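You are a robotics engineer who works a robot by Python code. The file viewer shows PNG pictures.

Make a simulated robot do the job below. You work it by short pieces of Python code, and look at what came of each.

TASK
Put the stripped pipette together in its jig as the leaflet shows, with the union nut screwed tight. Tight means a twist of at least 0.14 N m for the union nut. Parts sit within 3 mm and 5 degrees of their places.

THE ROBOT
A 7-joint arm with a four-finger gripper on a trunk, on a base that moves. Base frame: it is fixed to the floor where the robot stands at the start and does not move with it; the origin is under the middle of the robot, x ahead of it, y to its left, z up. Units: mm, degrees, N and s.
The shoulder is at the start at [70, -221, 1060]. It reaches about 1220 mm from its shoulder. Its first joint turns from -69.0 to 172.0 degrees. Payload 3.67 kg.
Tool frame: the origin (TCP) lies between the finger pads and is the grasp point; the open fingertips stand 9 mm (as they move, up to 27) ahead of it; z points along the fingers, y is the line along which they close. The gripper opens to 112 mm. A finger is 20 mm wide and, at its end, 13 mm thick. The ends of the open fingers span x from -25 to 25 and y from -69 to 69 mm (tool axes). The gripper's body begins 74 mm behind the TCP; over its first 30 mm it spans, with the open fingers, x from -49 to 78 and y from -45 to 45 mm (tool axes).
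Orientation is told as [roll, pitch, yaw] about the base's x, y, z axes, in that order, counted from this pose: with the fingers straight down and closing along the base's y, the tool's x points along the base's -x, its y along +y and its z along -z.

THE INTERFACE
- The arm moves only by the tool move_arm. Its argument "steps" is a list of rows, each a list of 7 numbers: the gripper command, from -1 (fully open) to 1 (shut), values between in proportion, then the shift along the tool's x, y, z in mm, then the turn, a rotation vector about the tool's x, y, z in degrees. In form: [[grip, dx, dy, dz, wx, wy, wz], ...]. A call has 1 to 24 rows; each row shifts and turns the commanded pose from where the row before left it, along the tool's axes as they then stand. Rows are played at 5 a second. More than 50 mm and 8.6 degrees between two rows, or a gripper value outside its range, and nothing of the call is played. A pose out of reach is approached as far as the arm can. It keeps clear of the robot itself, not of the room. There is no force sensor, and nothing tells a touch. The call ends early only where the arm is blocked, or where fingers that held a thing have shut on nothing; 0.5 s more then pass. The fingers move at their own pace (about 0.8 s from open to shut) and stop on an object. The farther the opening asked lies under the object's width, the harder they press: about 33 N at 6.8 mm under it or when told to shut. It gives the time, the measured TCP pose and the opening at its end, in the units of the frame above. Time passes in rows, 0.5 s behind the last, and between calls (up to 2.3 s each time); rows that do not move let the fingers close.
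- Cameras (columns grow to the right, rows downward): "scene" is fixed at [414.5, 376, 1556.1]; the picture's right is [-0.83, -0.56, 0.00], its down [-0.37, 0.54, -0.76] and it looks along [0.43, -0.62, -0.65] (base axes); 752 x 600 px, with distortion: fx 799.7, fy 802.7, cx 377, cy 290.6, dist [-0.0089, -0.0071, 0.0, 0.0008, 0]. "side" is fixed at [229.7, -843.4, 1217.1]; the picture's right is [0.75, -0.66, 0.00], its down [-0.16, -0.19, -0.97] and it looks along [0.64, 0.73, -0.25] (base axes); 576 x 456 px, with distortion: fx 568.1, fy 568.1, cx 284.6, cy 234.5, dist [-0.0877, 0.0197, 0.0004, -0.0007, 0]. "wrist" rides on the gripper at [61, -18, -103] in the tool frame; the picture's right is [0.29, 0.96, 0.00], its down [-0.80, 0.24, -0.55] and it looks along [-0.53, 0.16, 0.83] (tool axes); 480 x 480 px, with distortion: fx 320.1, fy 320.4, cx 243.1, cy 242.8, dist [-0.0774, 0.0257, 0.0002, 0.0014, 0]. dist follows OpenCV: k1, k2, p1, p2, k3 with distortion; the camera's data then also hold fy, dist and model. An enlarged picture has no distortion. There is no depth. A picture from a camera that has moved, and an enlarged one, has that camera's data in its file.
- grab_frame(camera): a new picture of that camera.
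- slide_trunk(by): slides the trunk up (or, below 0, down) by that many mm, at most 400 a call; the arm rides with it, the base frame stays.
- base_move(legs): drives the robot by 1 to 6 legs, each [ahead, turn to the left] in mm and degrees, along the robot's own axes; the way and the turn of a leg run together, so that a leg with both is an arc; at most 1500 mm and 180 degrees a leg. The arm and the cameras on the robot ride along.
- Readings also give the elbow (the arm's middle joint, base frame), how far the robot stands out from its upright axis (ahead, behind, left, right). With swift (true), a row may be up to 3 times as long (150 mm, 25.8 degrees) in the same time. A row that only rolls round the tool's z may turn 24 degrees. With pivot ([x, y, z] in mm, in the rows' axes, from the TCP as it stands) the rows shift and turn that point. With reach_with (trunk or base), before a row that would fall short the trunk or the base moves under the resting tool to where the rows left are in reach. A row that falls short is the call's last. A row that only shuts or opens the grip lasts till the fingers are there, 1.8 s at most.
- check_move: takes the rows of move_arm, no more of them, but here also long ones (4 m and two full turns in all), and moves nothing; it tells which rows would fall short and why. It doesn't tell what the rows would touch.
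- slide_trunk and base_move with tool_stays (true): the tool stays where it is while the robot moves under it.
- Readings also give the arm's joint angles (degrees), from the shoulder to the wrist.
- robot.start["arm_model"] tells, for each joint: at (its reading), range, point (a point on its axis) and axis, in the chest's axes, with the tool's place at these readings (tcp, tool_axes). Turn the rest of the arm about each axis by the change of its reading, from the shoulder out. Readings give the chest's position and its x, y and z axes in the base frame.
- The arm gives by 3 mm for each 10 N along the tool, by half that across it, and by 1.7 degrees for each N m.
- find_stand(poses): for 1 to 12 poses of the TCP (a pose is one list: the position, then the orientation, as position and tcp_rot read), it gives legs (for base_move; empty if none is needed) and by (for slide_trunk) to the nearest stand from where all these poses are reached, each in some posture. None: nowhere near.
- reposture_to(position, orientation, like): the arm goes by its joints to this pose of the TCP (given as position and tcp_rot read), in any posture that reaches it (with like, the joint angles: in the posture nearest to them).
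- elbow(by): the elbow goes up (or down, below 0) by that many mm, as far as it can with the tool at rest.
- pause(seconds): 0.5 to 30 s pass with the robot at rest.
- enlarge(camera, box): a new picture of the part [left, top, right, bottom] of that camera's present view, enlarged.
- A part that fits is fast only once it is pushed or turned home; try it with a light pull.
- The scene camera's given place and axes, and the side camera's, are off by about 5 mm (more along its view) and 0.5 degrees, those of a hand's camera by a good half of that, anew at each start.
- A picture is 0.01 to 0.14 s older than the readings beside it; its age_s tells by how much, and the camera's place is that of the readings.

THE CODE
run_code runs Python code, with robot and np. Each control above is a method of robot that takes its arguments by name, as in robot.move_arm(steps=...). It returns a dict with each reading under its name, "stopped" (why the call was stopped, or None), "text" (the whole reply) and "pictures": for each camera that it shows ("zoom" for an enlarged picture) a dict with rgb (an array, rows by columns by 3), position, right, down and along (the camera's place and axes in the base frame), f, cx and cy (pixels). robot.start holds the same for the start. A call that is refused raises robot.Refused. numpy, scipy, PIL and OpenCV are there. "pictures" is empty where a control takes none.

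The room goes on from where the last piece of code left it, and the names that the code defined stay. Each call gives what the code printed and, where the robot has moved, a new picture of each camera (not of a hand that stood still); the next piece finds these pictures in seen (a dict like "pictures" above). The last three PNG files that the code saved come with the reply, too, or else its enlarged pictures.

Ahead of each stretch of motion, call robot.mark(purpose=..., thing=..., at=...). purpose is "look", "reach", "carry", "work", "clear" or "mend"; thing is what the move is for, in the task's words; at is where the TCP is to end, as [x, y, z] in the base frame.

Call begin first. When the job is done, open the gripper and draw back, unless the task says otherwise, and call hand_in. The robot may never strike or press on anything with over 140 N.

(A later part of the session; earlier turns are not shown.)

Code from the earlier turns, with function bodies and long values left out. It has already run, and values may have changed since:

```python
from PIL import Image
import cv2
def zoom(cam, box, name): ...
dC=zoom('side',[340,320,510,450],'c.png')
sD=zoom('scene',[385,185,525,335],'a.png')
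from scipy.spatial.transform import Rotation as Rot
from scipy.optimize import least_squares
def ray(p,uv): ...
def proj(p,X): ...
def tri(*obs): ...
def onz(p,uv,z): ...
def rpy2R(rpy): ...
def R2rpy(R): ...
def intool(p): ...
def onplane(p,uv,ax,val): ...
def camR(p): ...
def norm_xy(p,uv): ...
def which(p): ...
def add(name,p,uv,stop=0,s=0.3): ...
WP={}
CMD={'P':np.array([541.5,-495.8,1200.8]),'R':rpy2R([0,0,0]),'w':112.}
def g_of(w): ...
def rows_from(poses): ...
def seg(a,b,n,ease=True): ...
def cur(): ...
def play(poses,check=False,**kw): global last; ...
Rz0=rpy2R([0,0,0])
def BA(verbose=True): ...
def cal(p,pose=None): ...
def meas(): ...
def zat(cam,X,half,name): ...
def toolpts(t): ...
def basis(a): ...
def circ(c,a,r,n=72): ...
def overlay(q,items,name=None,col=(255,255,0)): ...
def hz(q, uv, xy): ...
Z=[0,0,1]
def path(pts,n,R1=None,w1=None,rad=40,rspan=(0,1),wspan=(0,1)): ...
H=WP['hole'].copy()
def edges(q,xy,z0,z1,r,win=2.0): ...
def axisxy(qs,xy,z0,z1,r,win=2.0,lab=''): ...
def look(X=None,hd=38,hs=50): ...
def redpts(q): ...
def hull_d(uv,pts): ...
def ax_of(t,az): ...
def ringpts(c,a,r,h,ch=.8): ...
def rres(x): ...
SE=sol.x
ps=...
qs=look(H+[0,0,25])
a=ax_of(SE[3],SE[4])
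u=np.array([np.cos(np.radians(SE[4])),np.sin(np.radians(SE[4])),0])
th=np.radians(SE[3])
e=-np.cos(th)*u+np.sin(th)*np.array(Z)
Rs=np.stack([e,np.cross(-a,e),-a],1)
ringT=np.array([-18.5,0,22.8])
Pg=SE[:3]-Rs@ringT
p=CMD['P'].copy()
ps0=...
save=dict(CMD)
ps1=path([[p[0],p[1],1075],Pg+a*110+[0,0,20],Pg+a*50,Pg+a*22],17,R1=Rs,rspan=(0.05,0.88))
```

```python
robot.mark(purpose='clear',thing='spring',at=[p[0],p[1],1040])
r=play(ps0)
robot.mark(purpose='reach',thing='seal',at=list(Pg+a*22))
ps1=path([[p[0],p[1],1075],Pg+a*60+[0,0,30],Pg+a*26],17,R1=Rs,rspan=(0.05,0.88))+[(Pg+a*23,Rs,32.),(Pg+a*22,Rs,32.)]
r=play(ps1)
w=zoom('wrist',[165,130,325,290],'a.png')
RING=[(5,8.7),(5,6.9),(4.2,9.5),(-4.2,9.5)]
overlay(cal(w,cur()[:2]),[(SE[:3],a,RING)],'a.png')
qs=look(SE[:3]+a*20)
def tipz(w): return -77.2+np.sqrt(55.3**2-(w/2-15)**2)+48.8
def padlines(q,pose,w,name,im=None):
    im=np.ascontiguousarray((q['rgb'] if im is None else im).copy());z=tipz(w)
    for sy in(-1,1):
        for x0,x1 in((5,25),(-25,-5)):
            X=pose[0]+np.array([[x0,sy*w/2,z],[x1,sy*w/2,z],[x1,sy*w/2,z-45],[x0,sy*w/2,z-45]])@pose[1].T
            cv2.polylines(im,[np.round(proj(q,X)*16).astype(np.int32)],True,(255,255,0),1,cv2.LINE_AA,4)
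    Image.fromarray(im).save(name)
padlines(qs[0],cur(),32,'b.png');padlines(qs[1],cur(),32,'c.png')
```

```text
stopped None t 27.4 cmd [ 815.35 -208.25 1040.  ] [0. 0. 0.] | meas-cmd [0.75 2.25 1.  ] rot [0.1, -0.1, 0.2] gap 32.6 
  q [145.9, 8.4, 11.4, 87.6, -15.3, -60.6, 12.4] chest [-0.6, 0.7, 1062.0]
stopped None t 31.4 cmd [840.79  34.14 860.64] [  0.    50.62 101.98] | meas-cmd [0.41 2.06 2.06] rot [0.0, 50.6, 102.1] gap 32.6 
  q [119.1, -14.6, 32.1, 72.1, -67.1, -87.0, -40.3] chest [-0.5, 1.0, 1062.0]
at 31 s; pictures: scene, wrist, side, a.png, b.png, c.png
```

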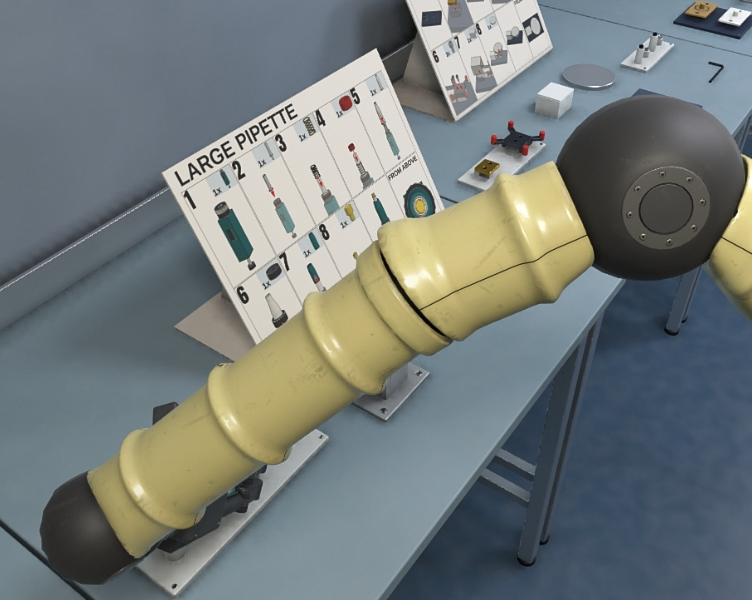

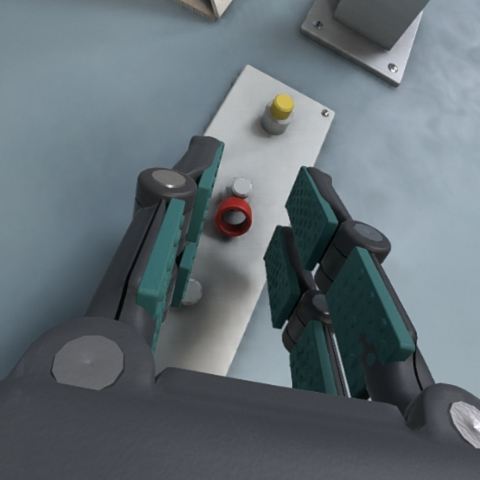

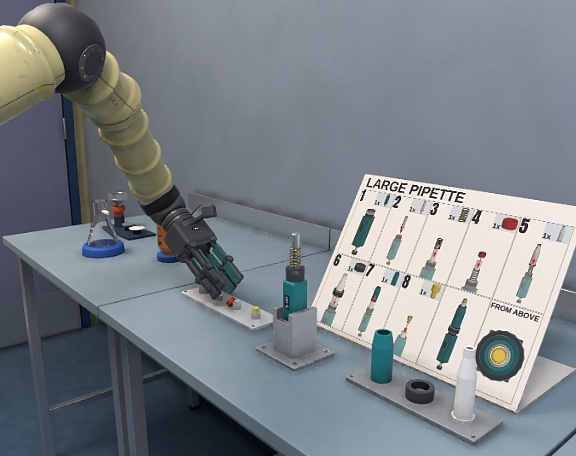

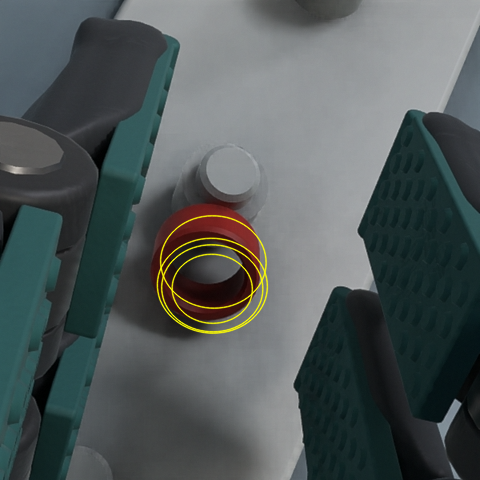

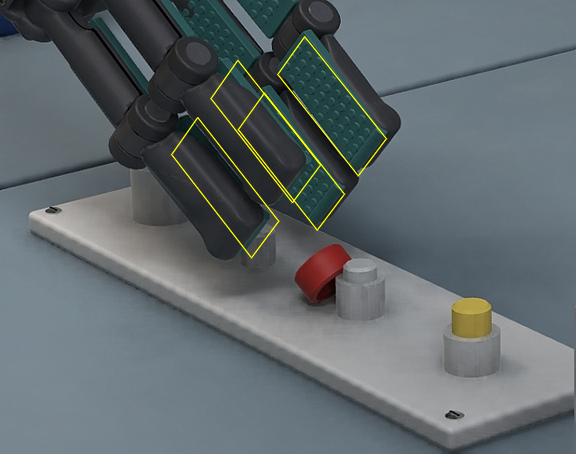

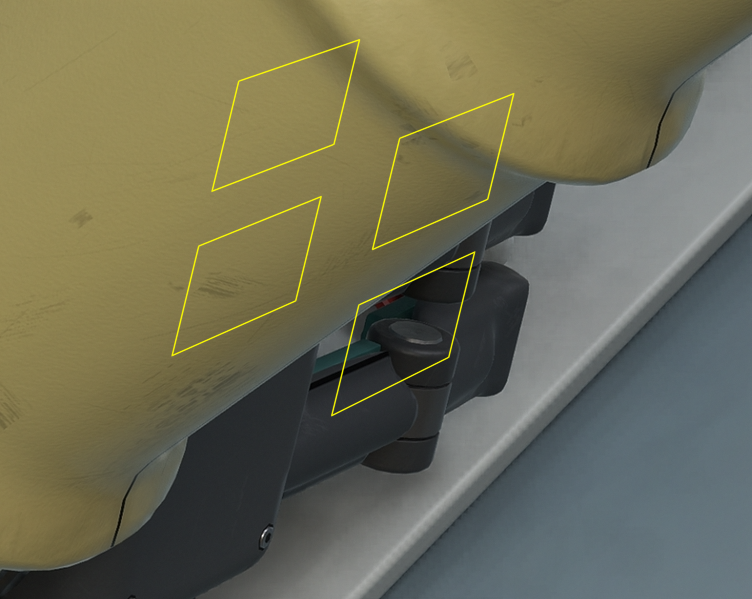

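```python
wa=zoom('wrist',[255,80,345,140],'a.png');wb=zoom('wrist',[300,0,410,100],'b.png')
for k in('yel_top','trayA_s2'): print(k,proj(cal(wa,cur()[:2]),WP[k]))
for k in('jig_s1','jig_s4'): print(k,proj(cal(wb,cur()[:2]),WP[k]))
print(proj(cal(w,cur()[:2]),WP['peg_top']))
zat('side',H+[0,0,30],38,'c.png');
```

```text
yel_top [[172.06 214.83]]
trayA_s2 [[382.69 270.72]]
jig_s1 [[408.45 327.01]]
jig_s4 [[ 89.35 141.66]]
[[240.33 183.45]]
at 31 s; pictures: a.png, b.png, c.png
```

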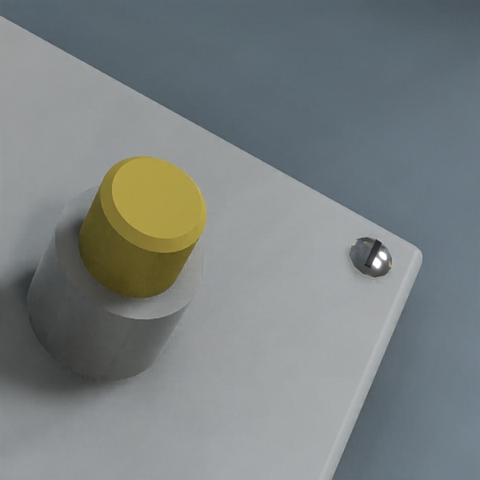

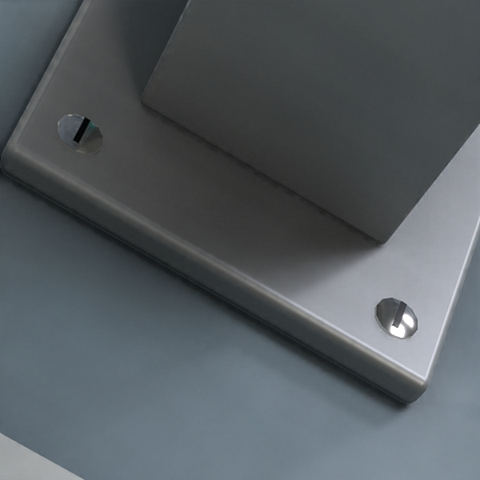

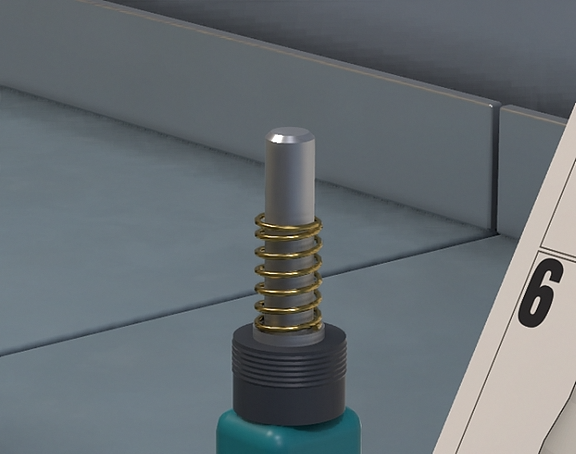

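```python
def pnp(obs,tobs=(),rs=.12):
    P0,R0_=cur()[:2]
    def pose(x): return P0+x[:3],Rot.from_rotvec(x[3:],degrees=True).as_matrix()@R0_
    def res(x):
        ps=pose(x);r=[]
        for p_,uv,X in obs:
            q=cal(p_,ps);r.append((proj(q,X)[0]-uv)*np.linalg.norm(X-q['position'])/q['f']/.3)
        for q,uv,T in tobs:
            X=ps[0]+ps[1]@np.array(T,float);r.append((proj(q,X)[0]-uv)*np.linalg.norm(X-q['position'])/q['f']/.6)
        return np.concatenate(r+[x[:3]/3,x[3:]/rs])
    s=least_squares(res,np.zeros(6));print('offset',s.x,'res',s.fun);return pose(s.x)
obs=[(wa,(157,198),WP['yel_top']),(wa,(372,255),WP['trayA_s2']),(wb,(398,317),WP['jig_s1']),(wb,(81,132),WP['jig_s4']),(w,(231,171),WP['peg_top'])]
kz=tipz(32.6)-48.8
tobs=[(qs[0],(321,16),(25.8,-29.3,kz)),(qs[0],(194,53),(25.8,29.3,kz))]
Pt,Rt=pnp(obs,tobs)
print('ring in tool',Rt.T@(SE[:3]-Pt))
overlay(cal(w,(Pt,Rt)),[(SE[:3],a,RING)],'a.png');padlines(qs[0],(Pt,Rt),32.6,'b.png')
```

```text
offset [-2.    1.8   0.87  0.09  0.07 -0.03] res [ 0.6   0.07 -1.02  0.34  0.3   0.06 -0.34 -0.02  1.02  0.36 -1.92 -0.93  0.25  2.07 -0.67  0.6   0.29  0.73  0.56 -0.26]
ring in tool [-17.71  -1.64  47.06]
at 31 s; pictures: a.png, b.png
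```

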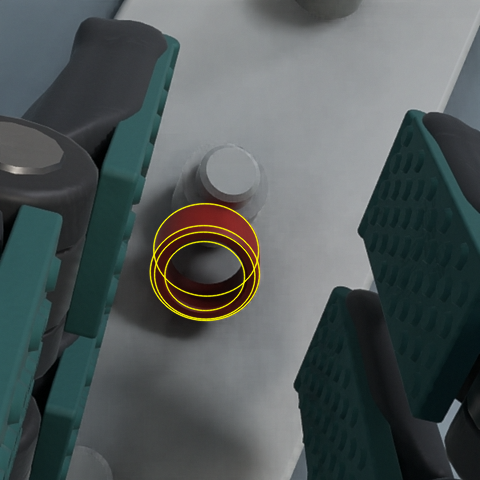

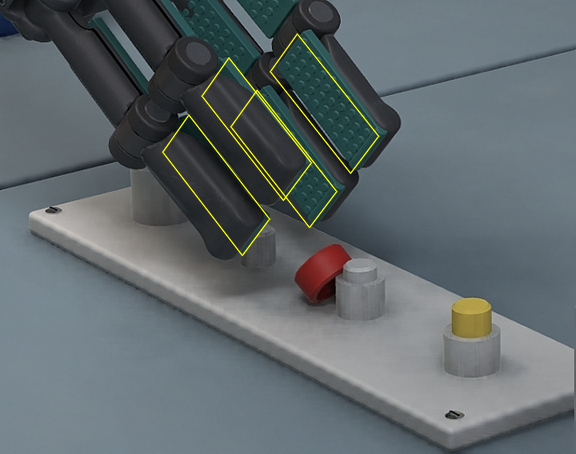

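```python
tgt=CMD['P']+Rs@np.array([0.8,-1.5,23.6])
robot.mark(purpose='reach',thing='seal',at=list(tgt))
r=play(seg(cur(),(tgt,Rs,27.),5))
w=zoom('wrist',[165,150,325,310],'a.png');wa=zoom('wrist',[255,80,365,150],'c.png')
d=cal(zat('side',SE[:3]+a*20,38,'b.png'))
```

```text
stopped None t 33.0 cmd [846.14  16.12 846.28] [  0.    50.62 101.98] | meas-cmd [1.06 0.48 0.92] rot [0.0, 50.6, 102.1] gap 26.2 
  q [118.0, -13.4, 31.3, 72.6, -68.4, -85.8, -40.0] chest [-0.6, 0.8, 1062.1]
at 33 s; pictures: scene, wrist, side, a.png, c.png, b.png
```

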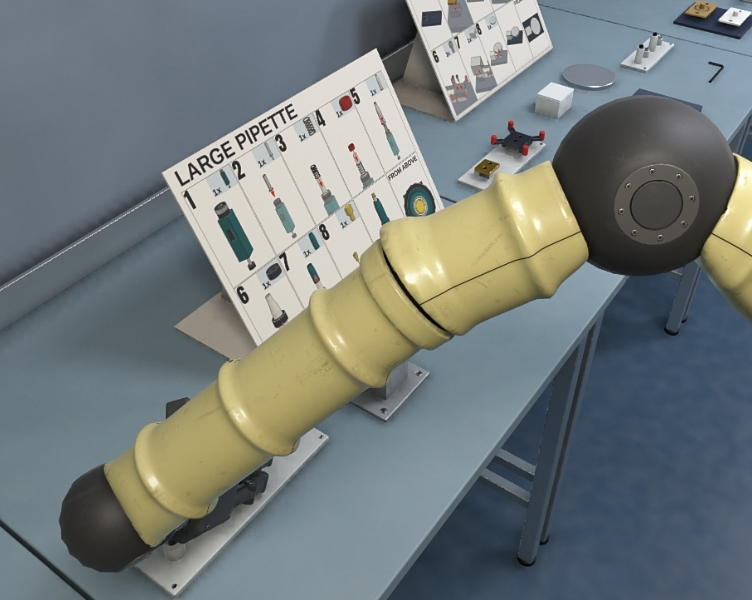

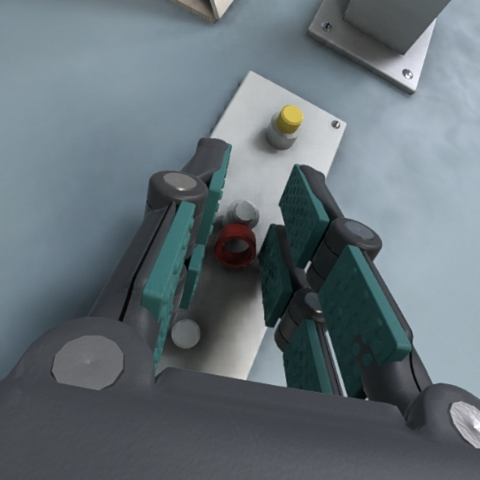

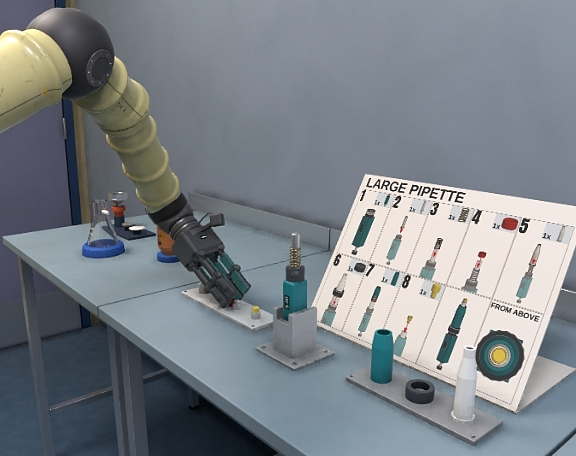

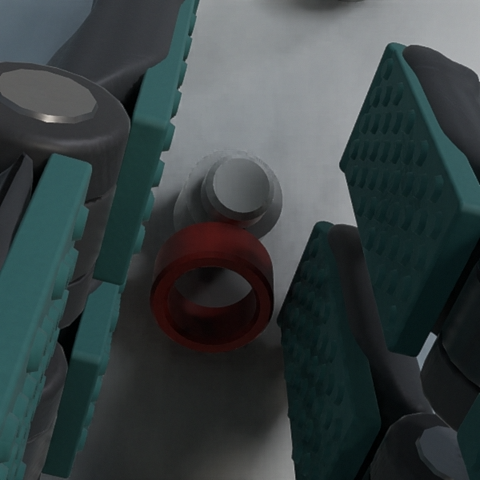

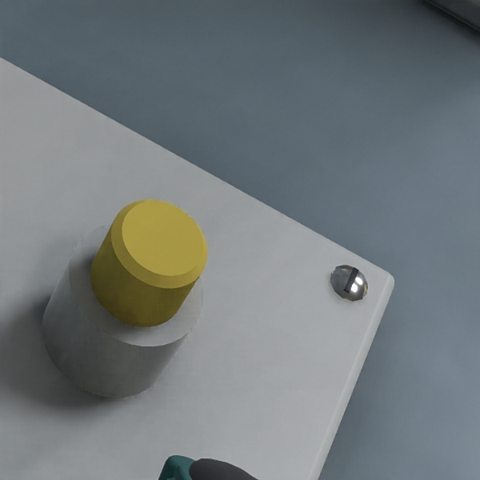

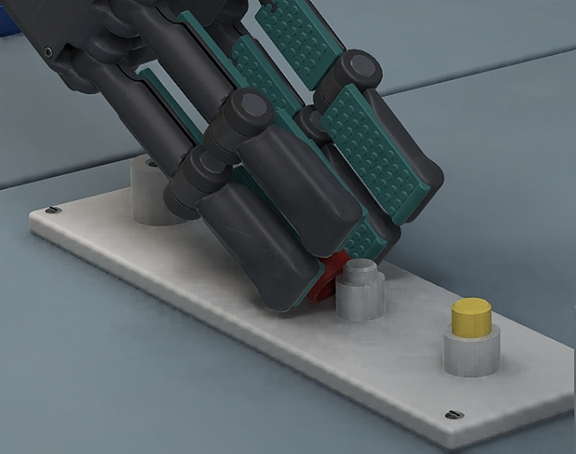

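```python
obs=[(wa,(163,237),WP['yel_top']),(wa,(350.5,281),WP['trayA_s2']),(w,(241,184),WP['peg_top'])]
kz=tipz(26.2)-48.8
Pt,Rt=pnp(obs,[(d,(364,66),(25.8,-26.1,kz)),(d,(253,105),(25.8,26.1,kz))])
print('ring in tool',Rt.T@(SE[:3]-Pt))
q=cal(w,(Pt,Rt));padlines(q,(Pt,Rt),26.2,'a.png',overlay(q,[(SE[:3],a,RING)]))
```

```text
offset [-1.24  1.24  0.73  0.1   0.03 -0.02] res [ 0.61  0.44 -1.04  0.16  1.22  0.63 -2.06  0.5  -0.58  1.05 -0.41  0.41  0.24  0.83  0.29 -0.16]
ring in tool [-18.89   0.53  22.84]
at 33 s; pictures: a.png
```

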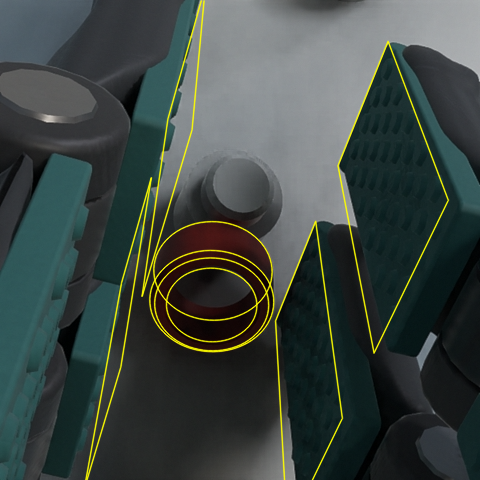

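```python
p=CMD['P']+Rs@np.array([-.4,.4,0])
r=play([(p,Rs,22.),(p,Rs,18.),(p,Rs,14.),(p,Rs,14.)])
w=zoom('wrist',[165,150,325,310],'a.png')
d=cal(zat('side',SE[:3]+a*20,38,'b.png'))
```

```text
stopped None t 33.9 cmd [845.7   16.28 845.97] [  0.    50.62 101.98] | meas-cmd [1.7  0.92 2.33] rot [0.1, 50.6, 102.2] gap 18.8 
  q [118.1, -13.4, 31.3, 72.8, -68.3, -85.8, -39.9] chest [-0.7, 1.0, 1062.0]
at 34 s; pictures: scene, wrist, side, a.png, b.png
```

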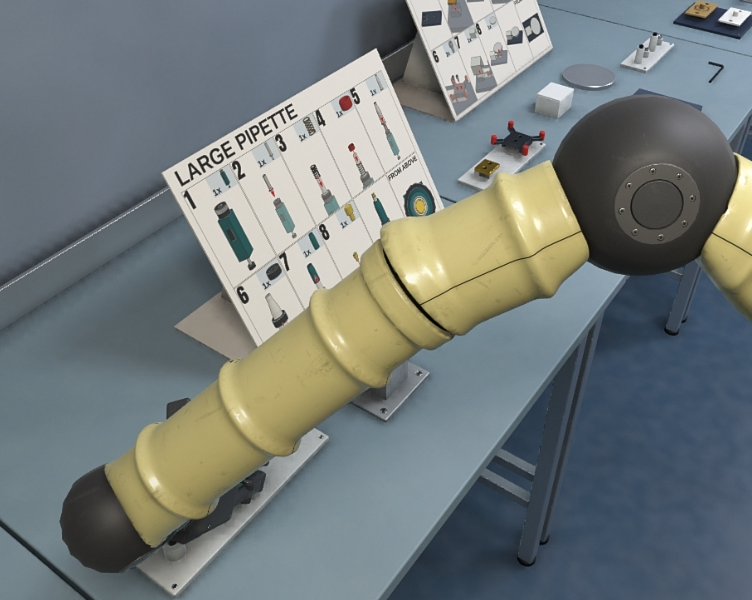

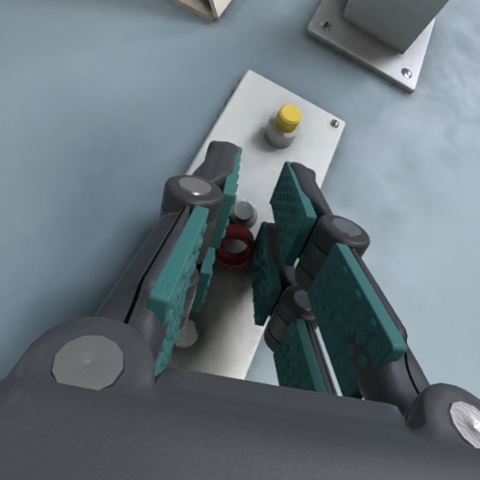

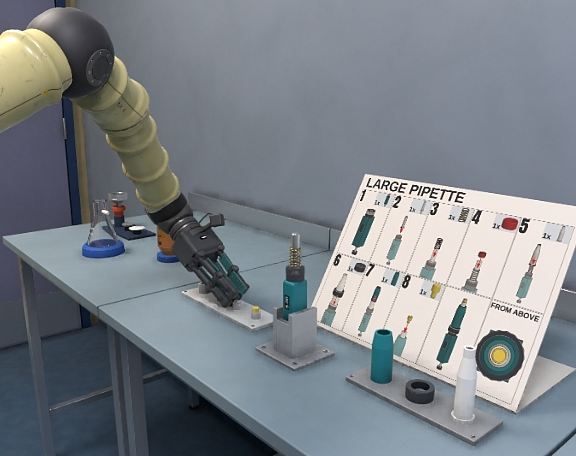

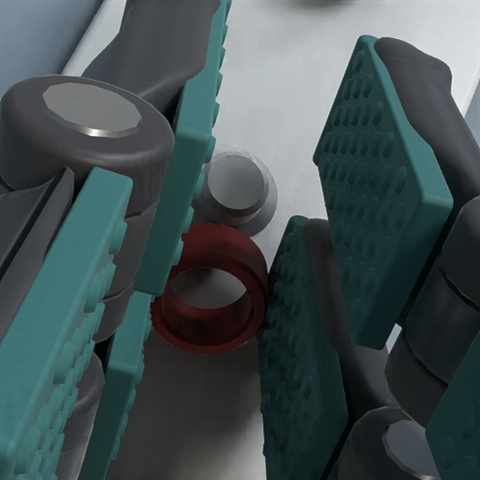

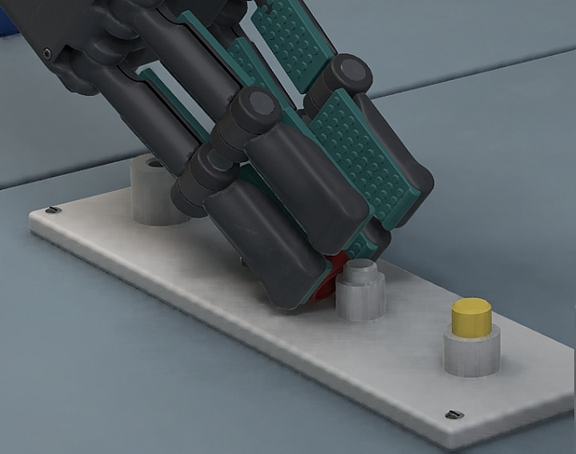

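```python
R47=rpy2R([0,0,47.4])
AX=np.array([815.3,-208.2,0])
T=AX-R47@np.array([-18.5,0,0]);T[2]=1037
robot.mark(purpose='carry',thing='seal',at=list(T))
p=CMD['P'].copy()
ps=path([p+a*12+[0,0,14],p+a*12+[0,0,90],T+[0,40,40],T+[0,0,32],T+[0,0,7]],17,R1=R47,rspan=(0.12,0.85))+[(T+[0,0,z],R47,14.) for z in(3,0)]
r=play(ps)
w=zoom('wrist',[165,150,325,310],'a.png')
qs=look(H+[0,0,58])
```

```text
stopped None t 38.0 cmd [ 802.78 -221.82 1037.  ] [ 0.   0.  47.4] | meas-cmd [ 1.22 -0.68  2.1 ] rot [-0.2, 0.1, 47.7] gap 18.8 
  q [138.9, 28.0, 35.4, 89.8, -45.4, -70.8, -14.8] chest [-0.7, 0.5, 1061.6]
at 38 s; pictures: scene, wrist, side, a.png, b.png, c.png
```

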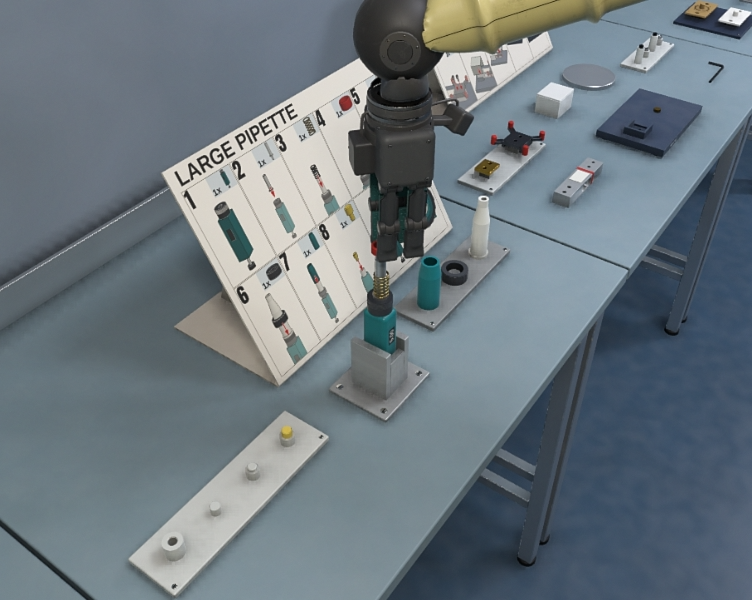

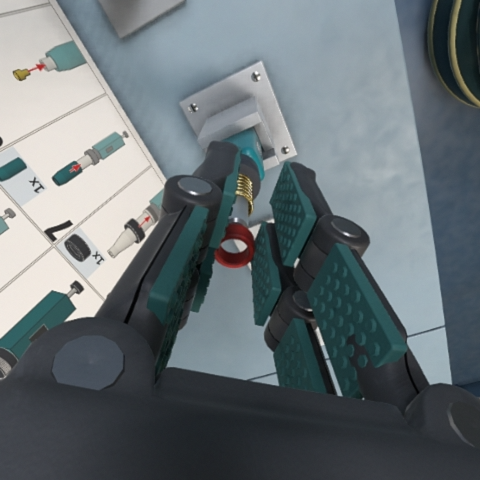

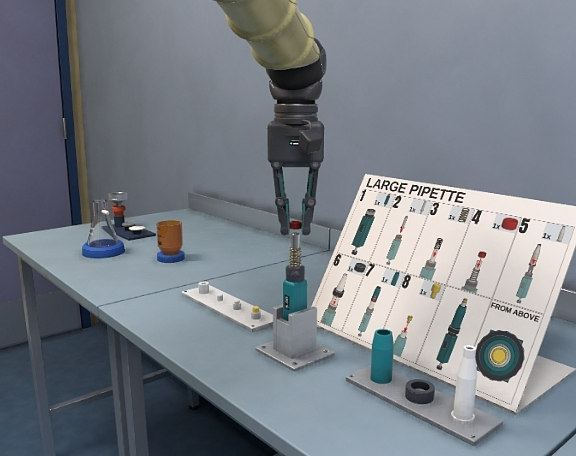

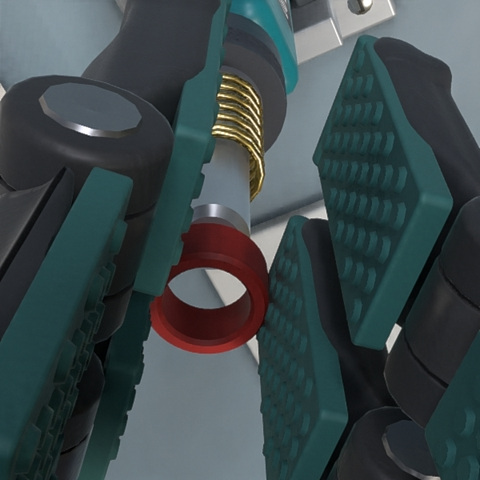

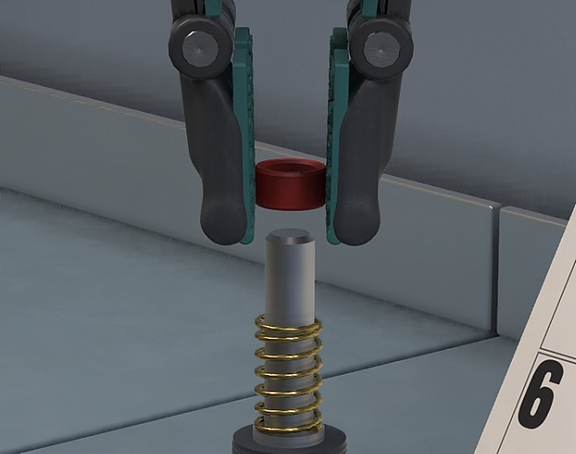

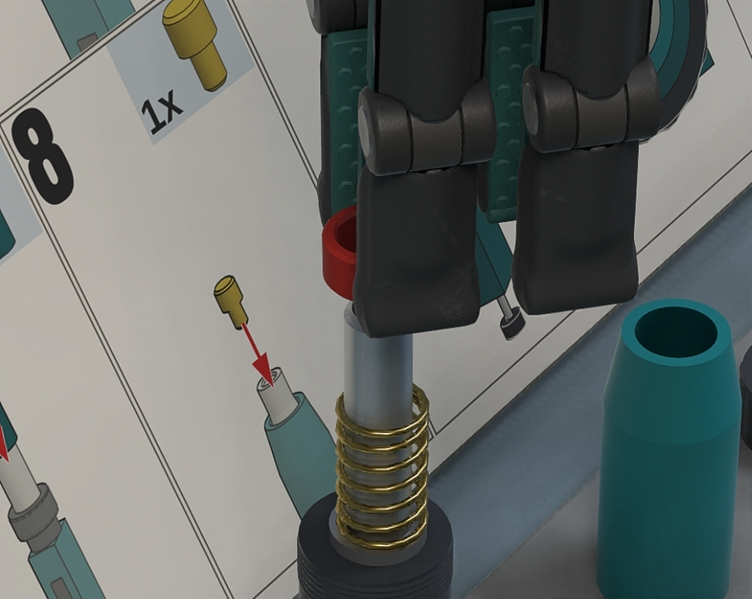

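```python
print([hz(qs[0],uv,H) for uv in [(255,170),(255,200),(326,200),(290,235),(256,322)]])
p=CMD['P']+R47@np.array([1.1,0.1,0])
robot.mark(purpose='carry',thing='seal',at=[p[0],p[1],1007.5])
r=play([(p+[0,0,-3],R47,14.),(p+[0,0,-6],R47,14.)])
w=zoom('wrist',[165,150,325,310],'a.png')
qs=look(H+[0,0,58])
```

```text
[(np.float64(1019.95), -8.82), (np.float64(1011.95), -8.83), (np.float64(1011.97), 9.61), (np.float64(1002.55), 0.27), (np.float64(979.03), -8.61)]
stopped None t 38.9 cmd [ 801.96 -222.56 1031.  ] [ 0.   0.  47.4] | meas-cmd [1.04 2.66 0.4 ] rot [-0.2, 0.1, 47.7] gap 18.8 
  q [138.7, 28.1, 35.1, 90.4, -45.6, -70.1, -14.6] chest [-0.8, 0.6, 1061.6]
at 39 s; pictures: scene, wrist, side, a.png, b.png, c.png
```

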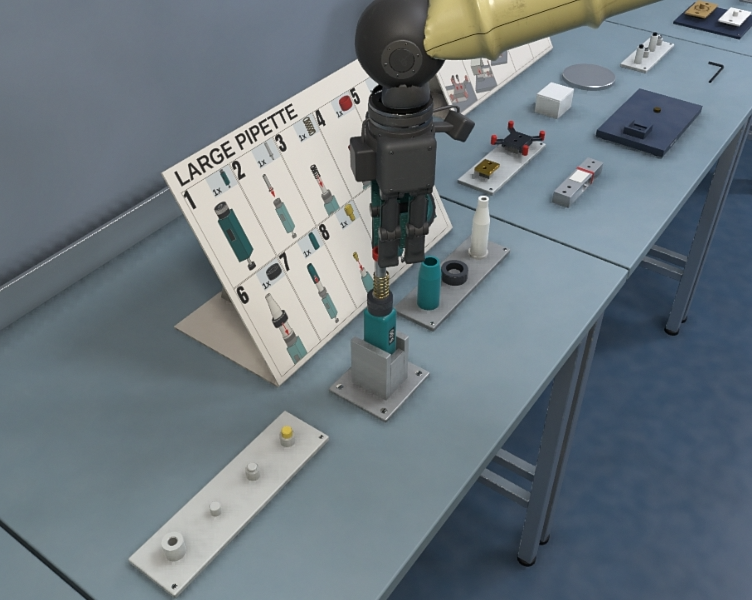

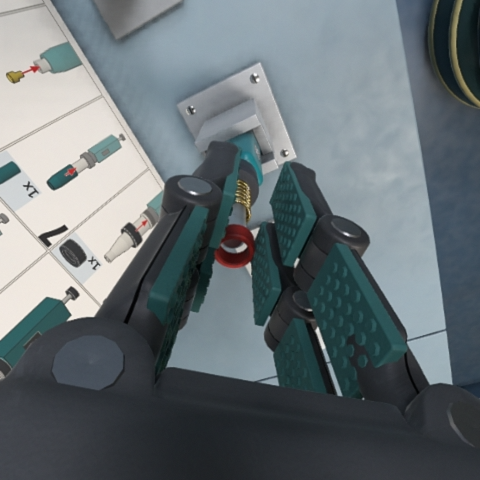

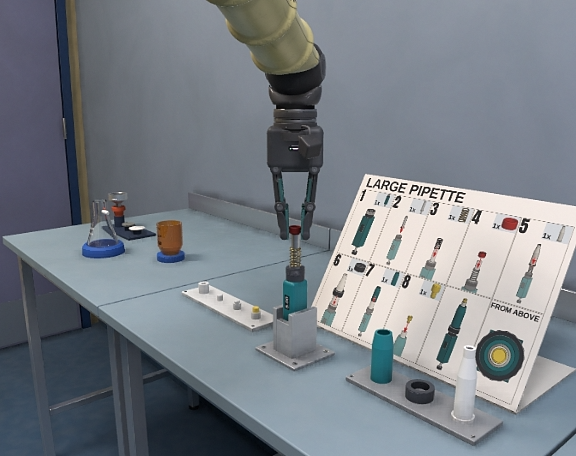

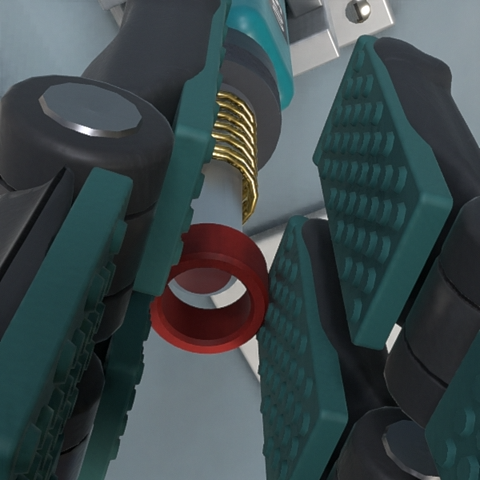

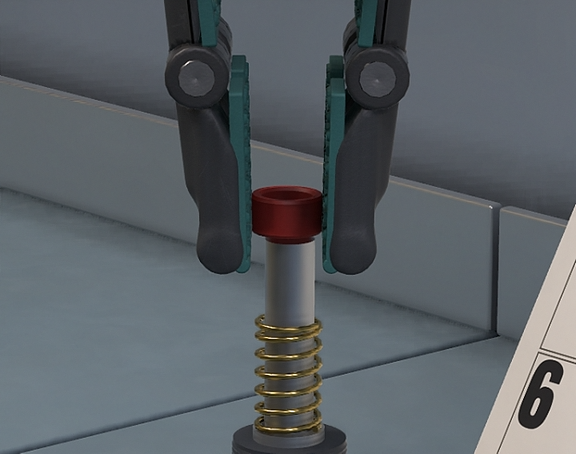

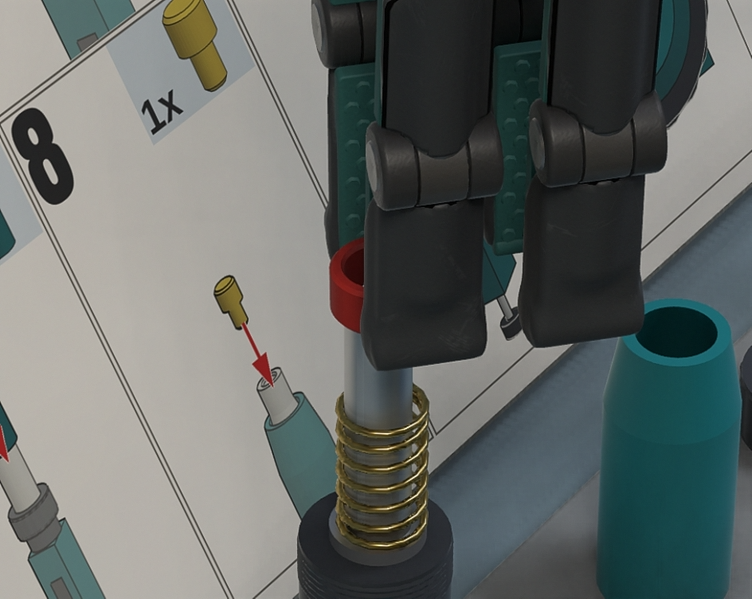

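```python
p=CMD['P']+R47@np.array([-0.1,-0.6,0])
r=play([(p+[0,0,-z],R47,14.) for z in (0.3,1.5,3,5.5)])
w=zoom('wrist',[165,150,325,310],'a.png')
qs=look(H+[0,0,58])
```

```text
stopped None t 40.2 cmd [ 802.47 -222.89 1025.5 ] [ 0.   0.  47.4] | meas-cmd [1.93 2.69 1.1 ] rot [-0.2, 0.1, 47.7] gap 18.8 
  q [138.4, 28.0, 34.9, 90.4, -45.7, -69.7, -14.7] chest [-0.8, 0.6, 1061.6]
at 40 s; pictures: scene, wrist, side, a.png, b.png, c.png
```

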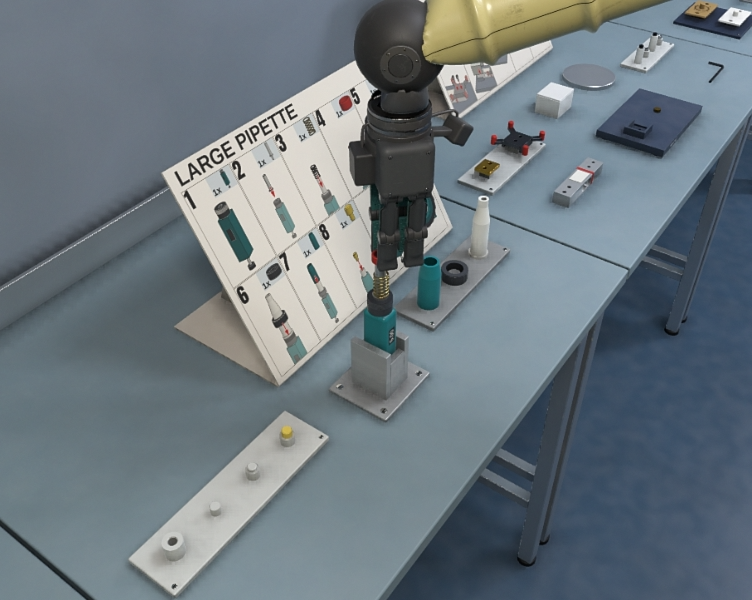

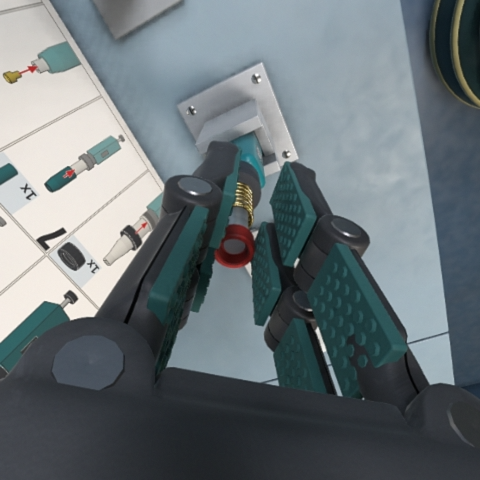

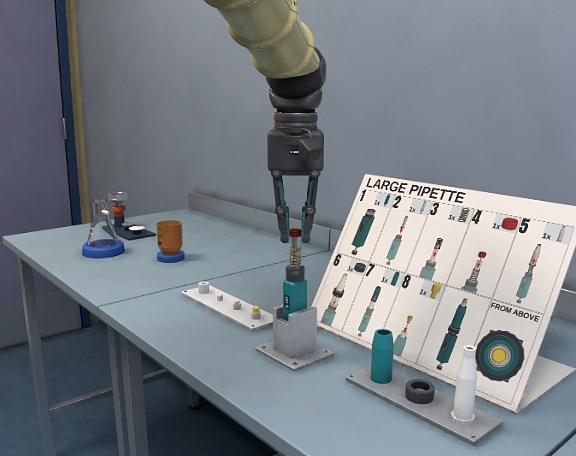

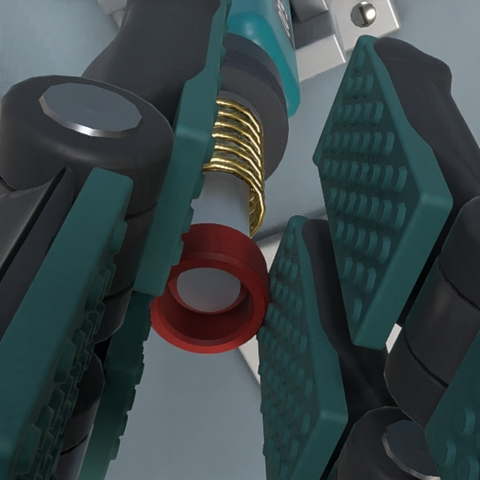

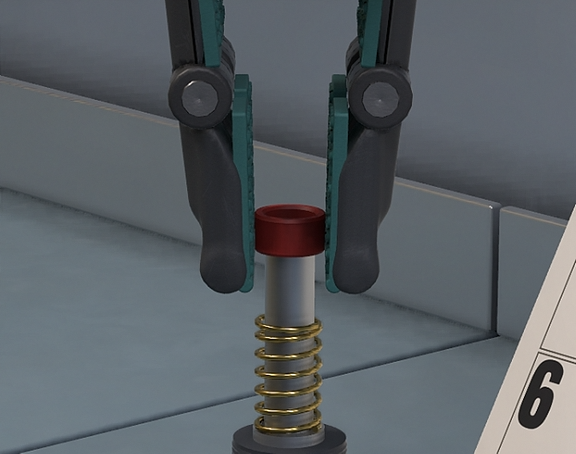

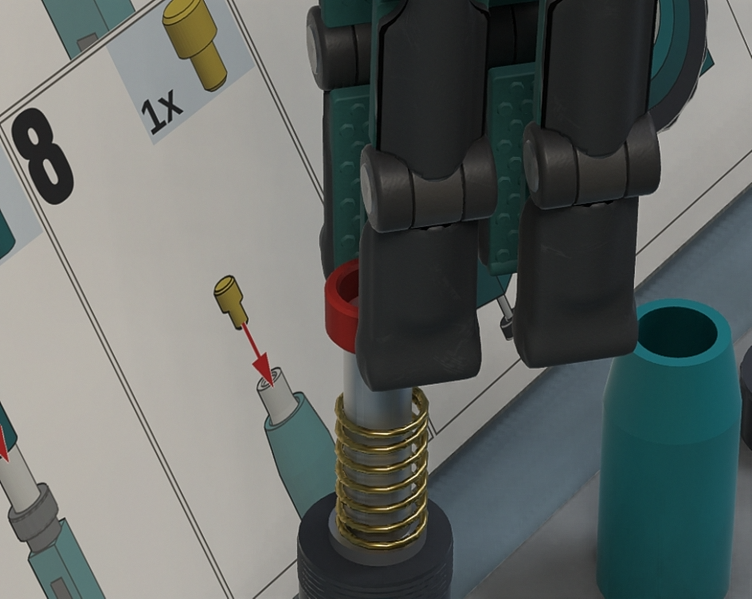

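```python
p=CMD['P']+R47@np.array([0.35,0,0])
r=play([(p+[0,0,-z],R47,14.) for z in (3,8,13,16.5,18.3)])
w=zoom('wrist',[165,150,325,310],'a.png')
qs=look(H+[0,0,40])
```

```text
stopped None t 41.4 cmd [ 802.23 -223.15 1007.2 ] [ 0.   0.  47.4] | meas-cmd [0.67 0.55 0.4 ] rot [-0.2, 0.1, 47.7] gap 18.8 
  q [137.3, 28.4, 34.9, 91.2, -46.8, -68.4, -14.0] chest [-0.7, 0.6, 1061.6]
at 41 s; pictures: scene, wrist, side, a.png, b.png, c.png
```

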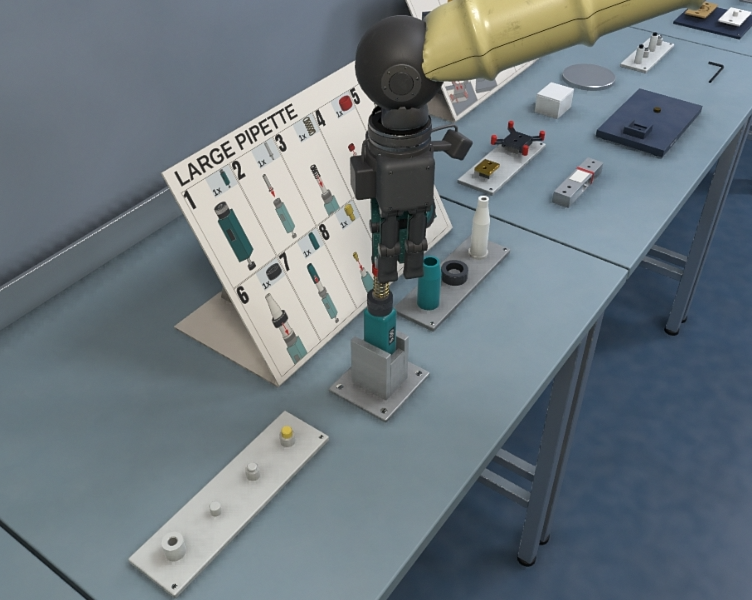

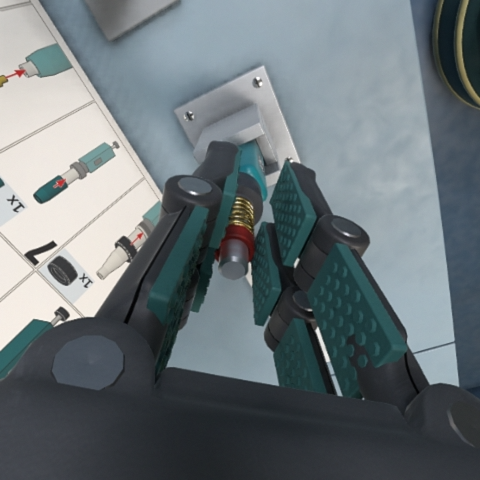

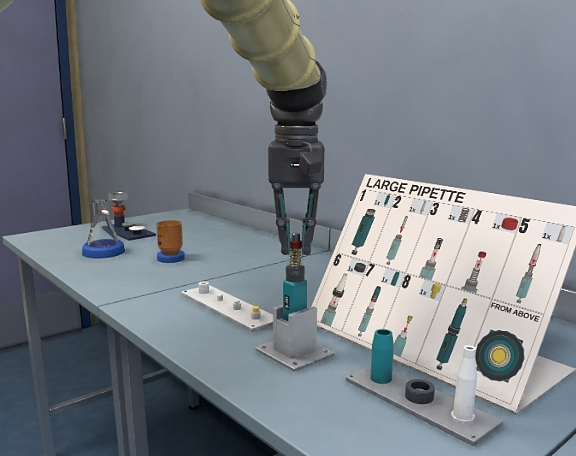

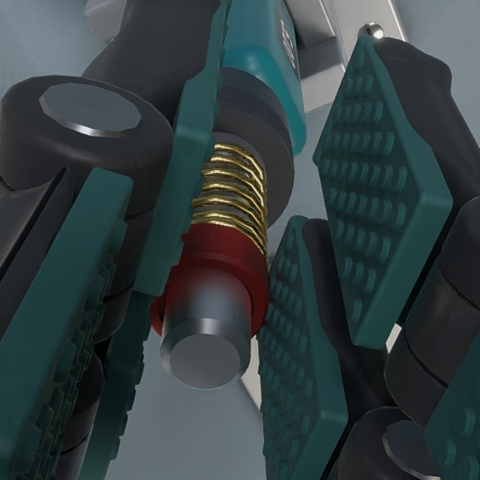

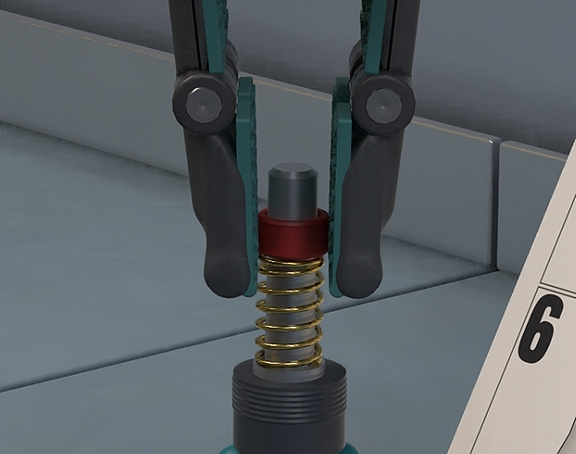

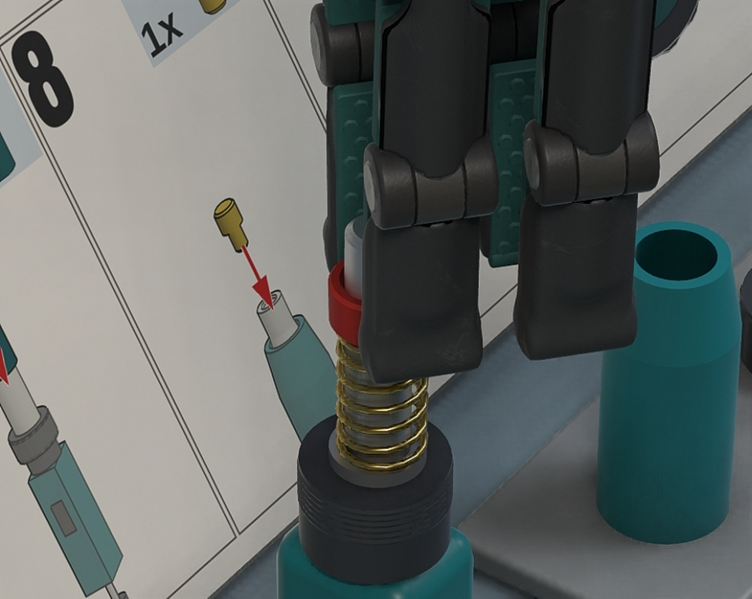

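```python
CO=WP['cone_top'].copy()
axisxy([cal(dC),cal(sD)],CO,830,860,12.2,win=1.2,lab='cone')
p=CMD['P'].copy()
robot.mark(purpose='clear',thing='seal',at=[p[0],p[1],1045])
r=play([(p,R47,30.),(p+[0,0,6],R47,38.),(p+[0,0,22],R47,40.),(p+[0,0,38],R47,40.)])
robot.mark(purpose='reach',thing='shaft',at=[CO[0],CO[1],872])
T=np.array([CO[0]+.4,CO[1]-.8,872])
ps=path([[p[0],p[1],1075],T+[0,0,120],T+[0,0,8]],13,rad=45)+[(T+[0,0,z],R47,40.) for z in(3,0)]
r=play(ps)
CONE=[(0,7.7),(0,4.3),(-11,7.7),(-39,12.2),(-96,12.2),(-96,15)]
w=zoom('wrist',[135,110,375,350],'a.png')
overlay(cal(w,cur()[:2]),[(CO,Z,CONE)],'a.png')
qs=look(CO-[0,0,45],55,55)
```

```text
cone xy [ 837.84 -507.19] offs [-0.47, 0.08] widths [24.95, 25.15]
stopped None t 42.8 cmd [ 802.23 -223.15 1045.2 ] [ 0.   0.  47.4] | meas-cmd [1.57 2.55 2.6 ] rot [-0.1, 0.0, 47.7] gap 39.8 
  q [139.4, 28.0, 35.4, 89.6, -45.0, -71.3, -15.2] chest [-0.9, 0.7, 1061.6]
stopped None t 46.7 cmd [ 838.51 -508.38  872.  ] [ 0.   0.  47.4] | meas-cmd [-0.21  0.08  0.5 ] rot [-0.1, 0.0, 47.7] gap 39.8 
  q [127.9, 44.0, 27.4, 78.8, -54.5, -65.8, -35.5] chest [-0.4, -1.1, 1061.1]
at 47 s; pictures: scene, wrist, side, a.png, b.png, c.png
```

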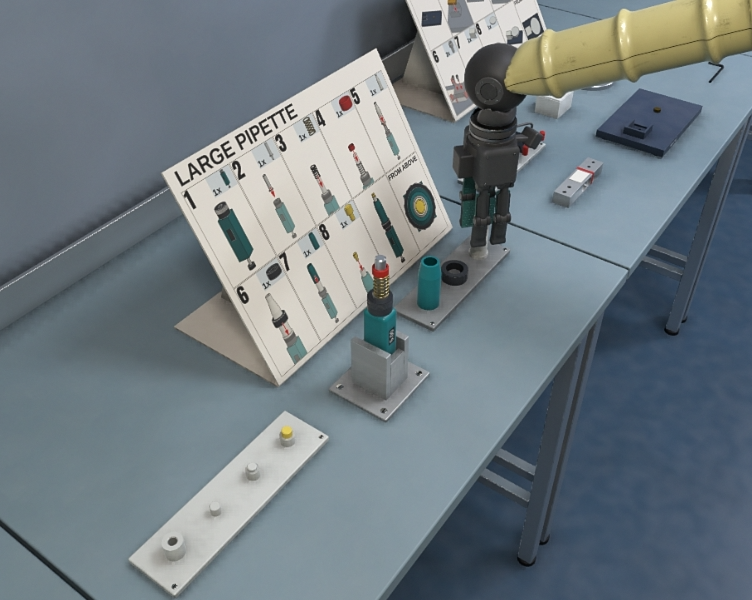

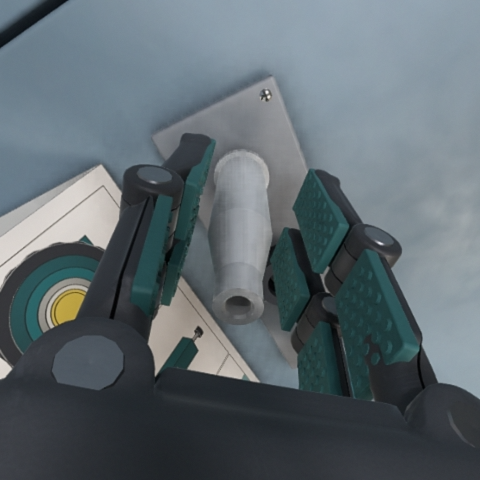

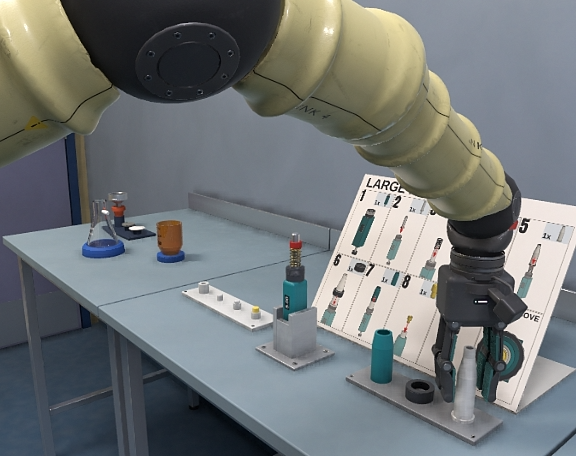

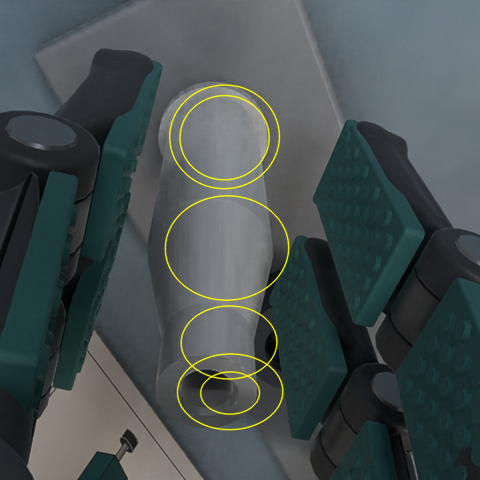

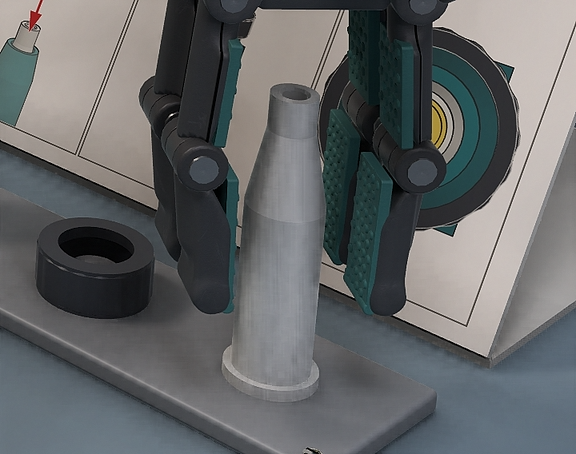

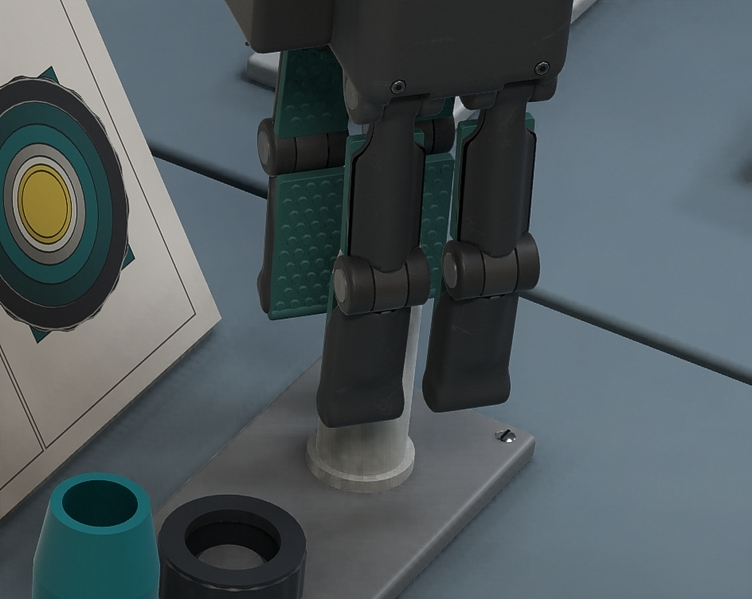

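```python
print(last['text'])
w=zoom('wrist',[195,262,281,348],'a.png');wa=zoom('wrist',[195,75,305,185],'b.png')
kz=tipz(39.8)-48.8
for q_,uv,Tt in [(qs[0],(203,170),(25.8,32.9,kz)),(qs[0],(423,173),(25.8,-32.9,kz)),(qs[1],(341,287),(-25.8,32.9,kz)),(qs[1],(265,150),(-25.8,-32.9,kz))]:
    print(uv,proj(q_,CMD['P']+R47@np.array(Tt)))
```

```text
t: 46.7
position: [838.3, -508.3, 872.5]
tcp_rot: [-0.1, 0.0, 47.7]
finger_gap: 39.8
joint angles: [127.9, 44.0, 27.4, 78.8, -54.5, -65.8, -35.5]
elbow: [393.4, -570.2, 1271.6]
joints allow a turn about the tool's z of: [270.0, -140.0]
trunk travel left (down, up): [-508.0, 332.0]
robot x, y, heading: [-2.9, 1.6, 0.1]
stands out: [895.0, 280.0, 300.0, 665.0]
chest position: [-0.4, -1.1, 1061.1]
chest axes: [[1.0, 0.0, -0.0003], [0.0, 1.0, 0.0008], [0.0003, -0.0008, 1.0]]
(203, 170) [[211.29 169.12]]
(423, 173) [[429.22 170.7 ]]
(341, 287) [[331.87 281.77]]
(265, 150) [[256.46 143.99]]
at 47 s; pictures: a.png, b.png
```

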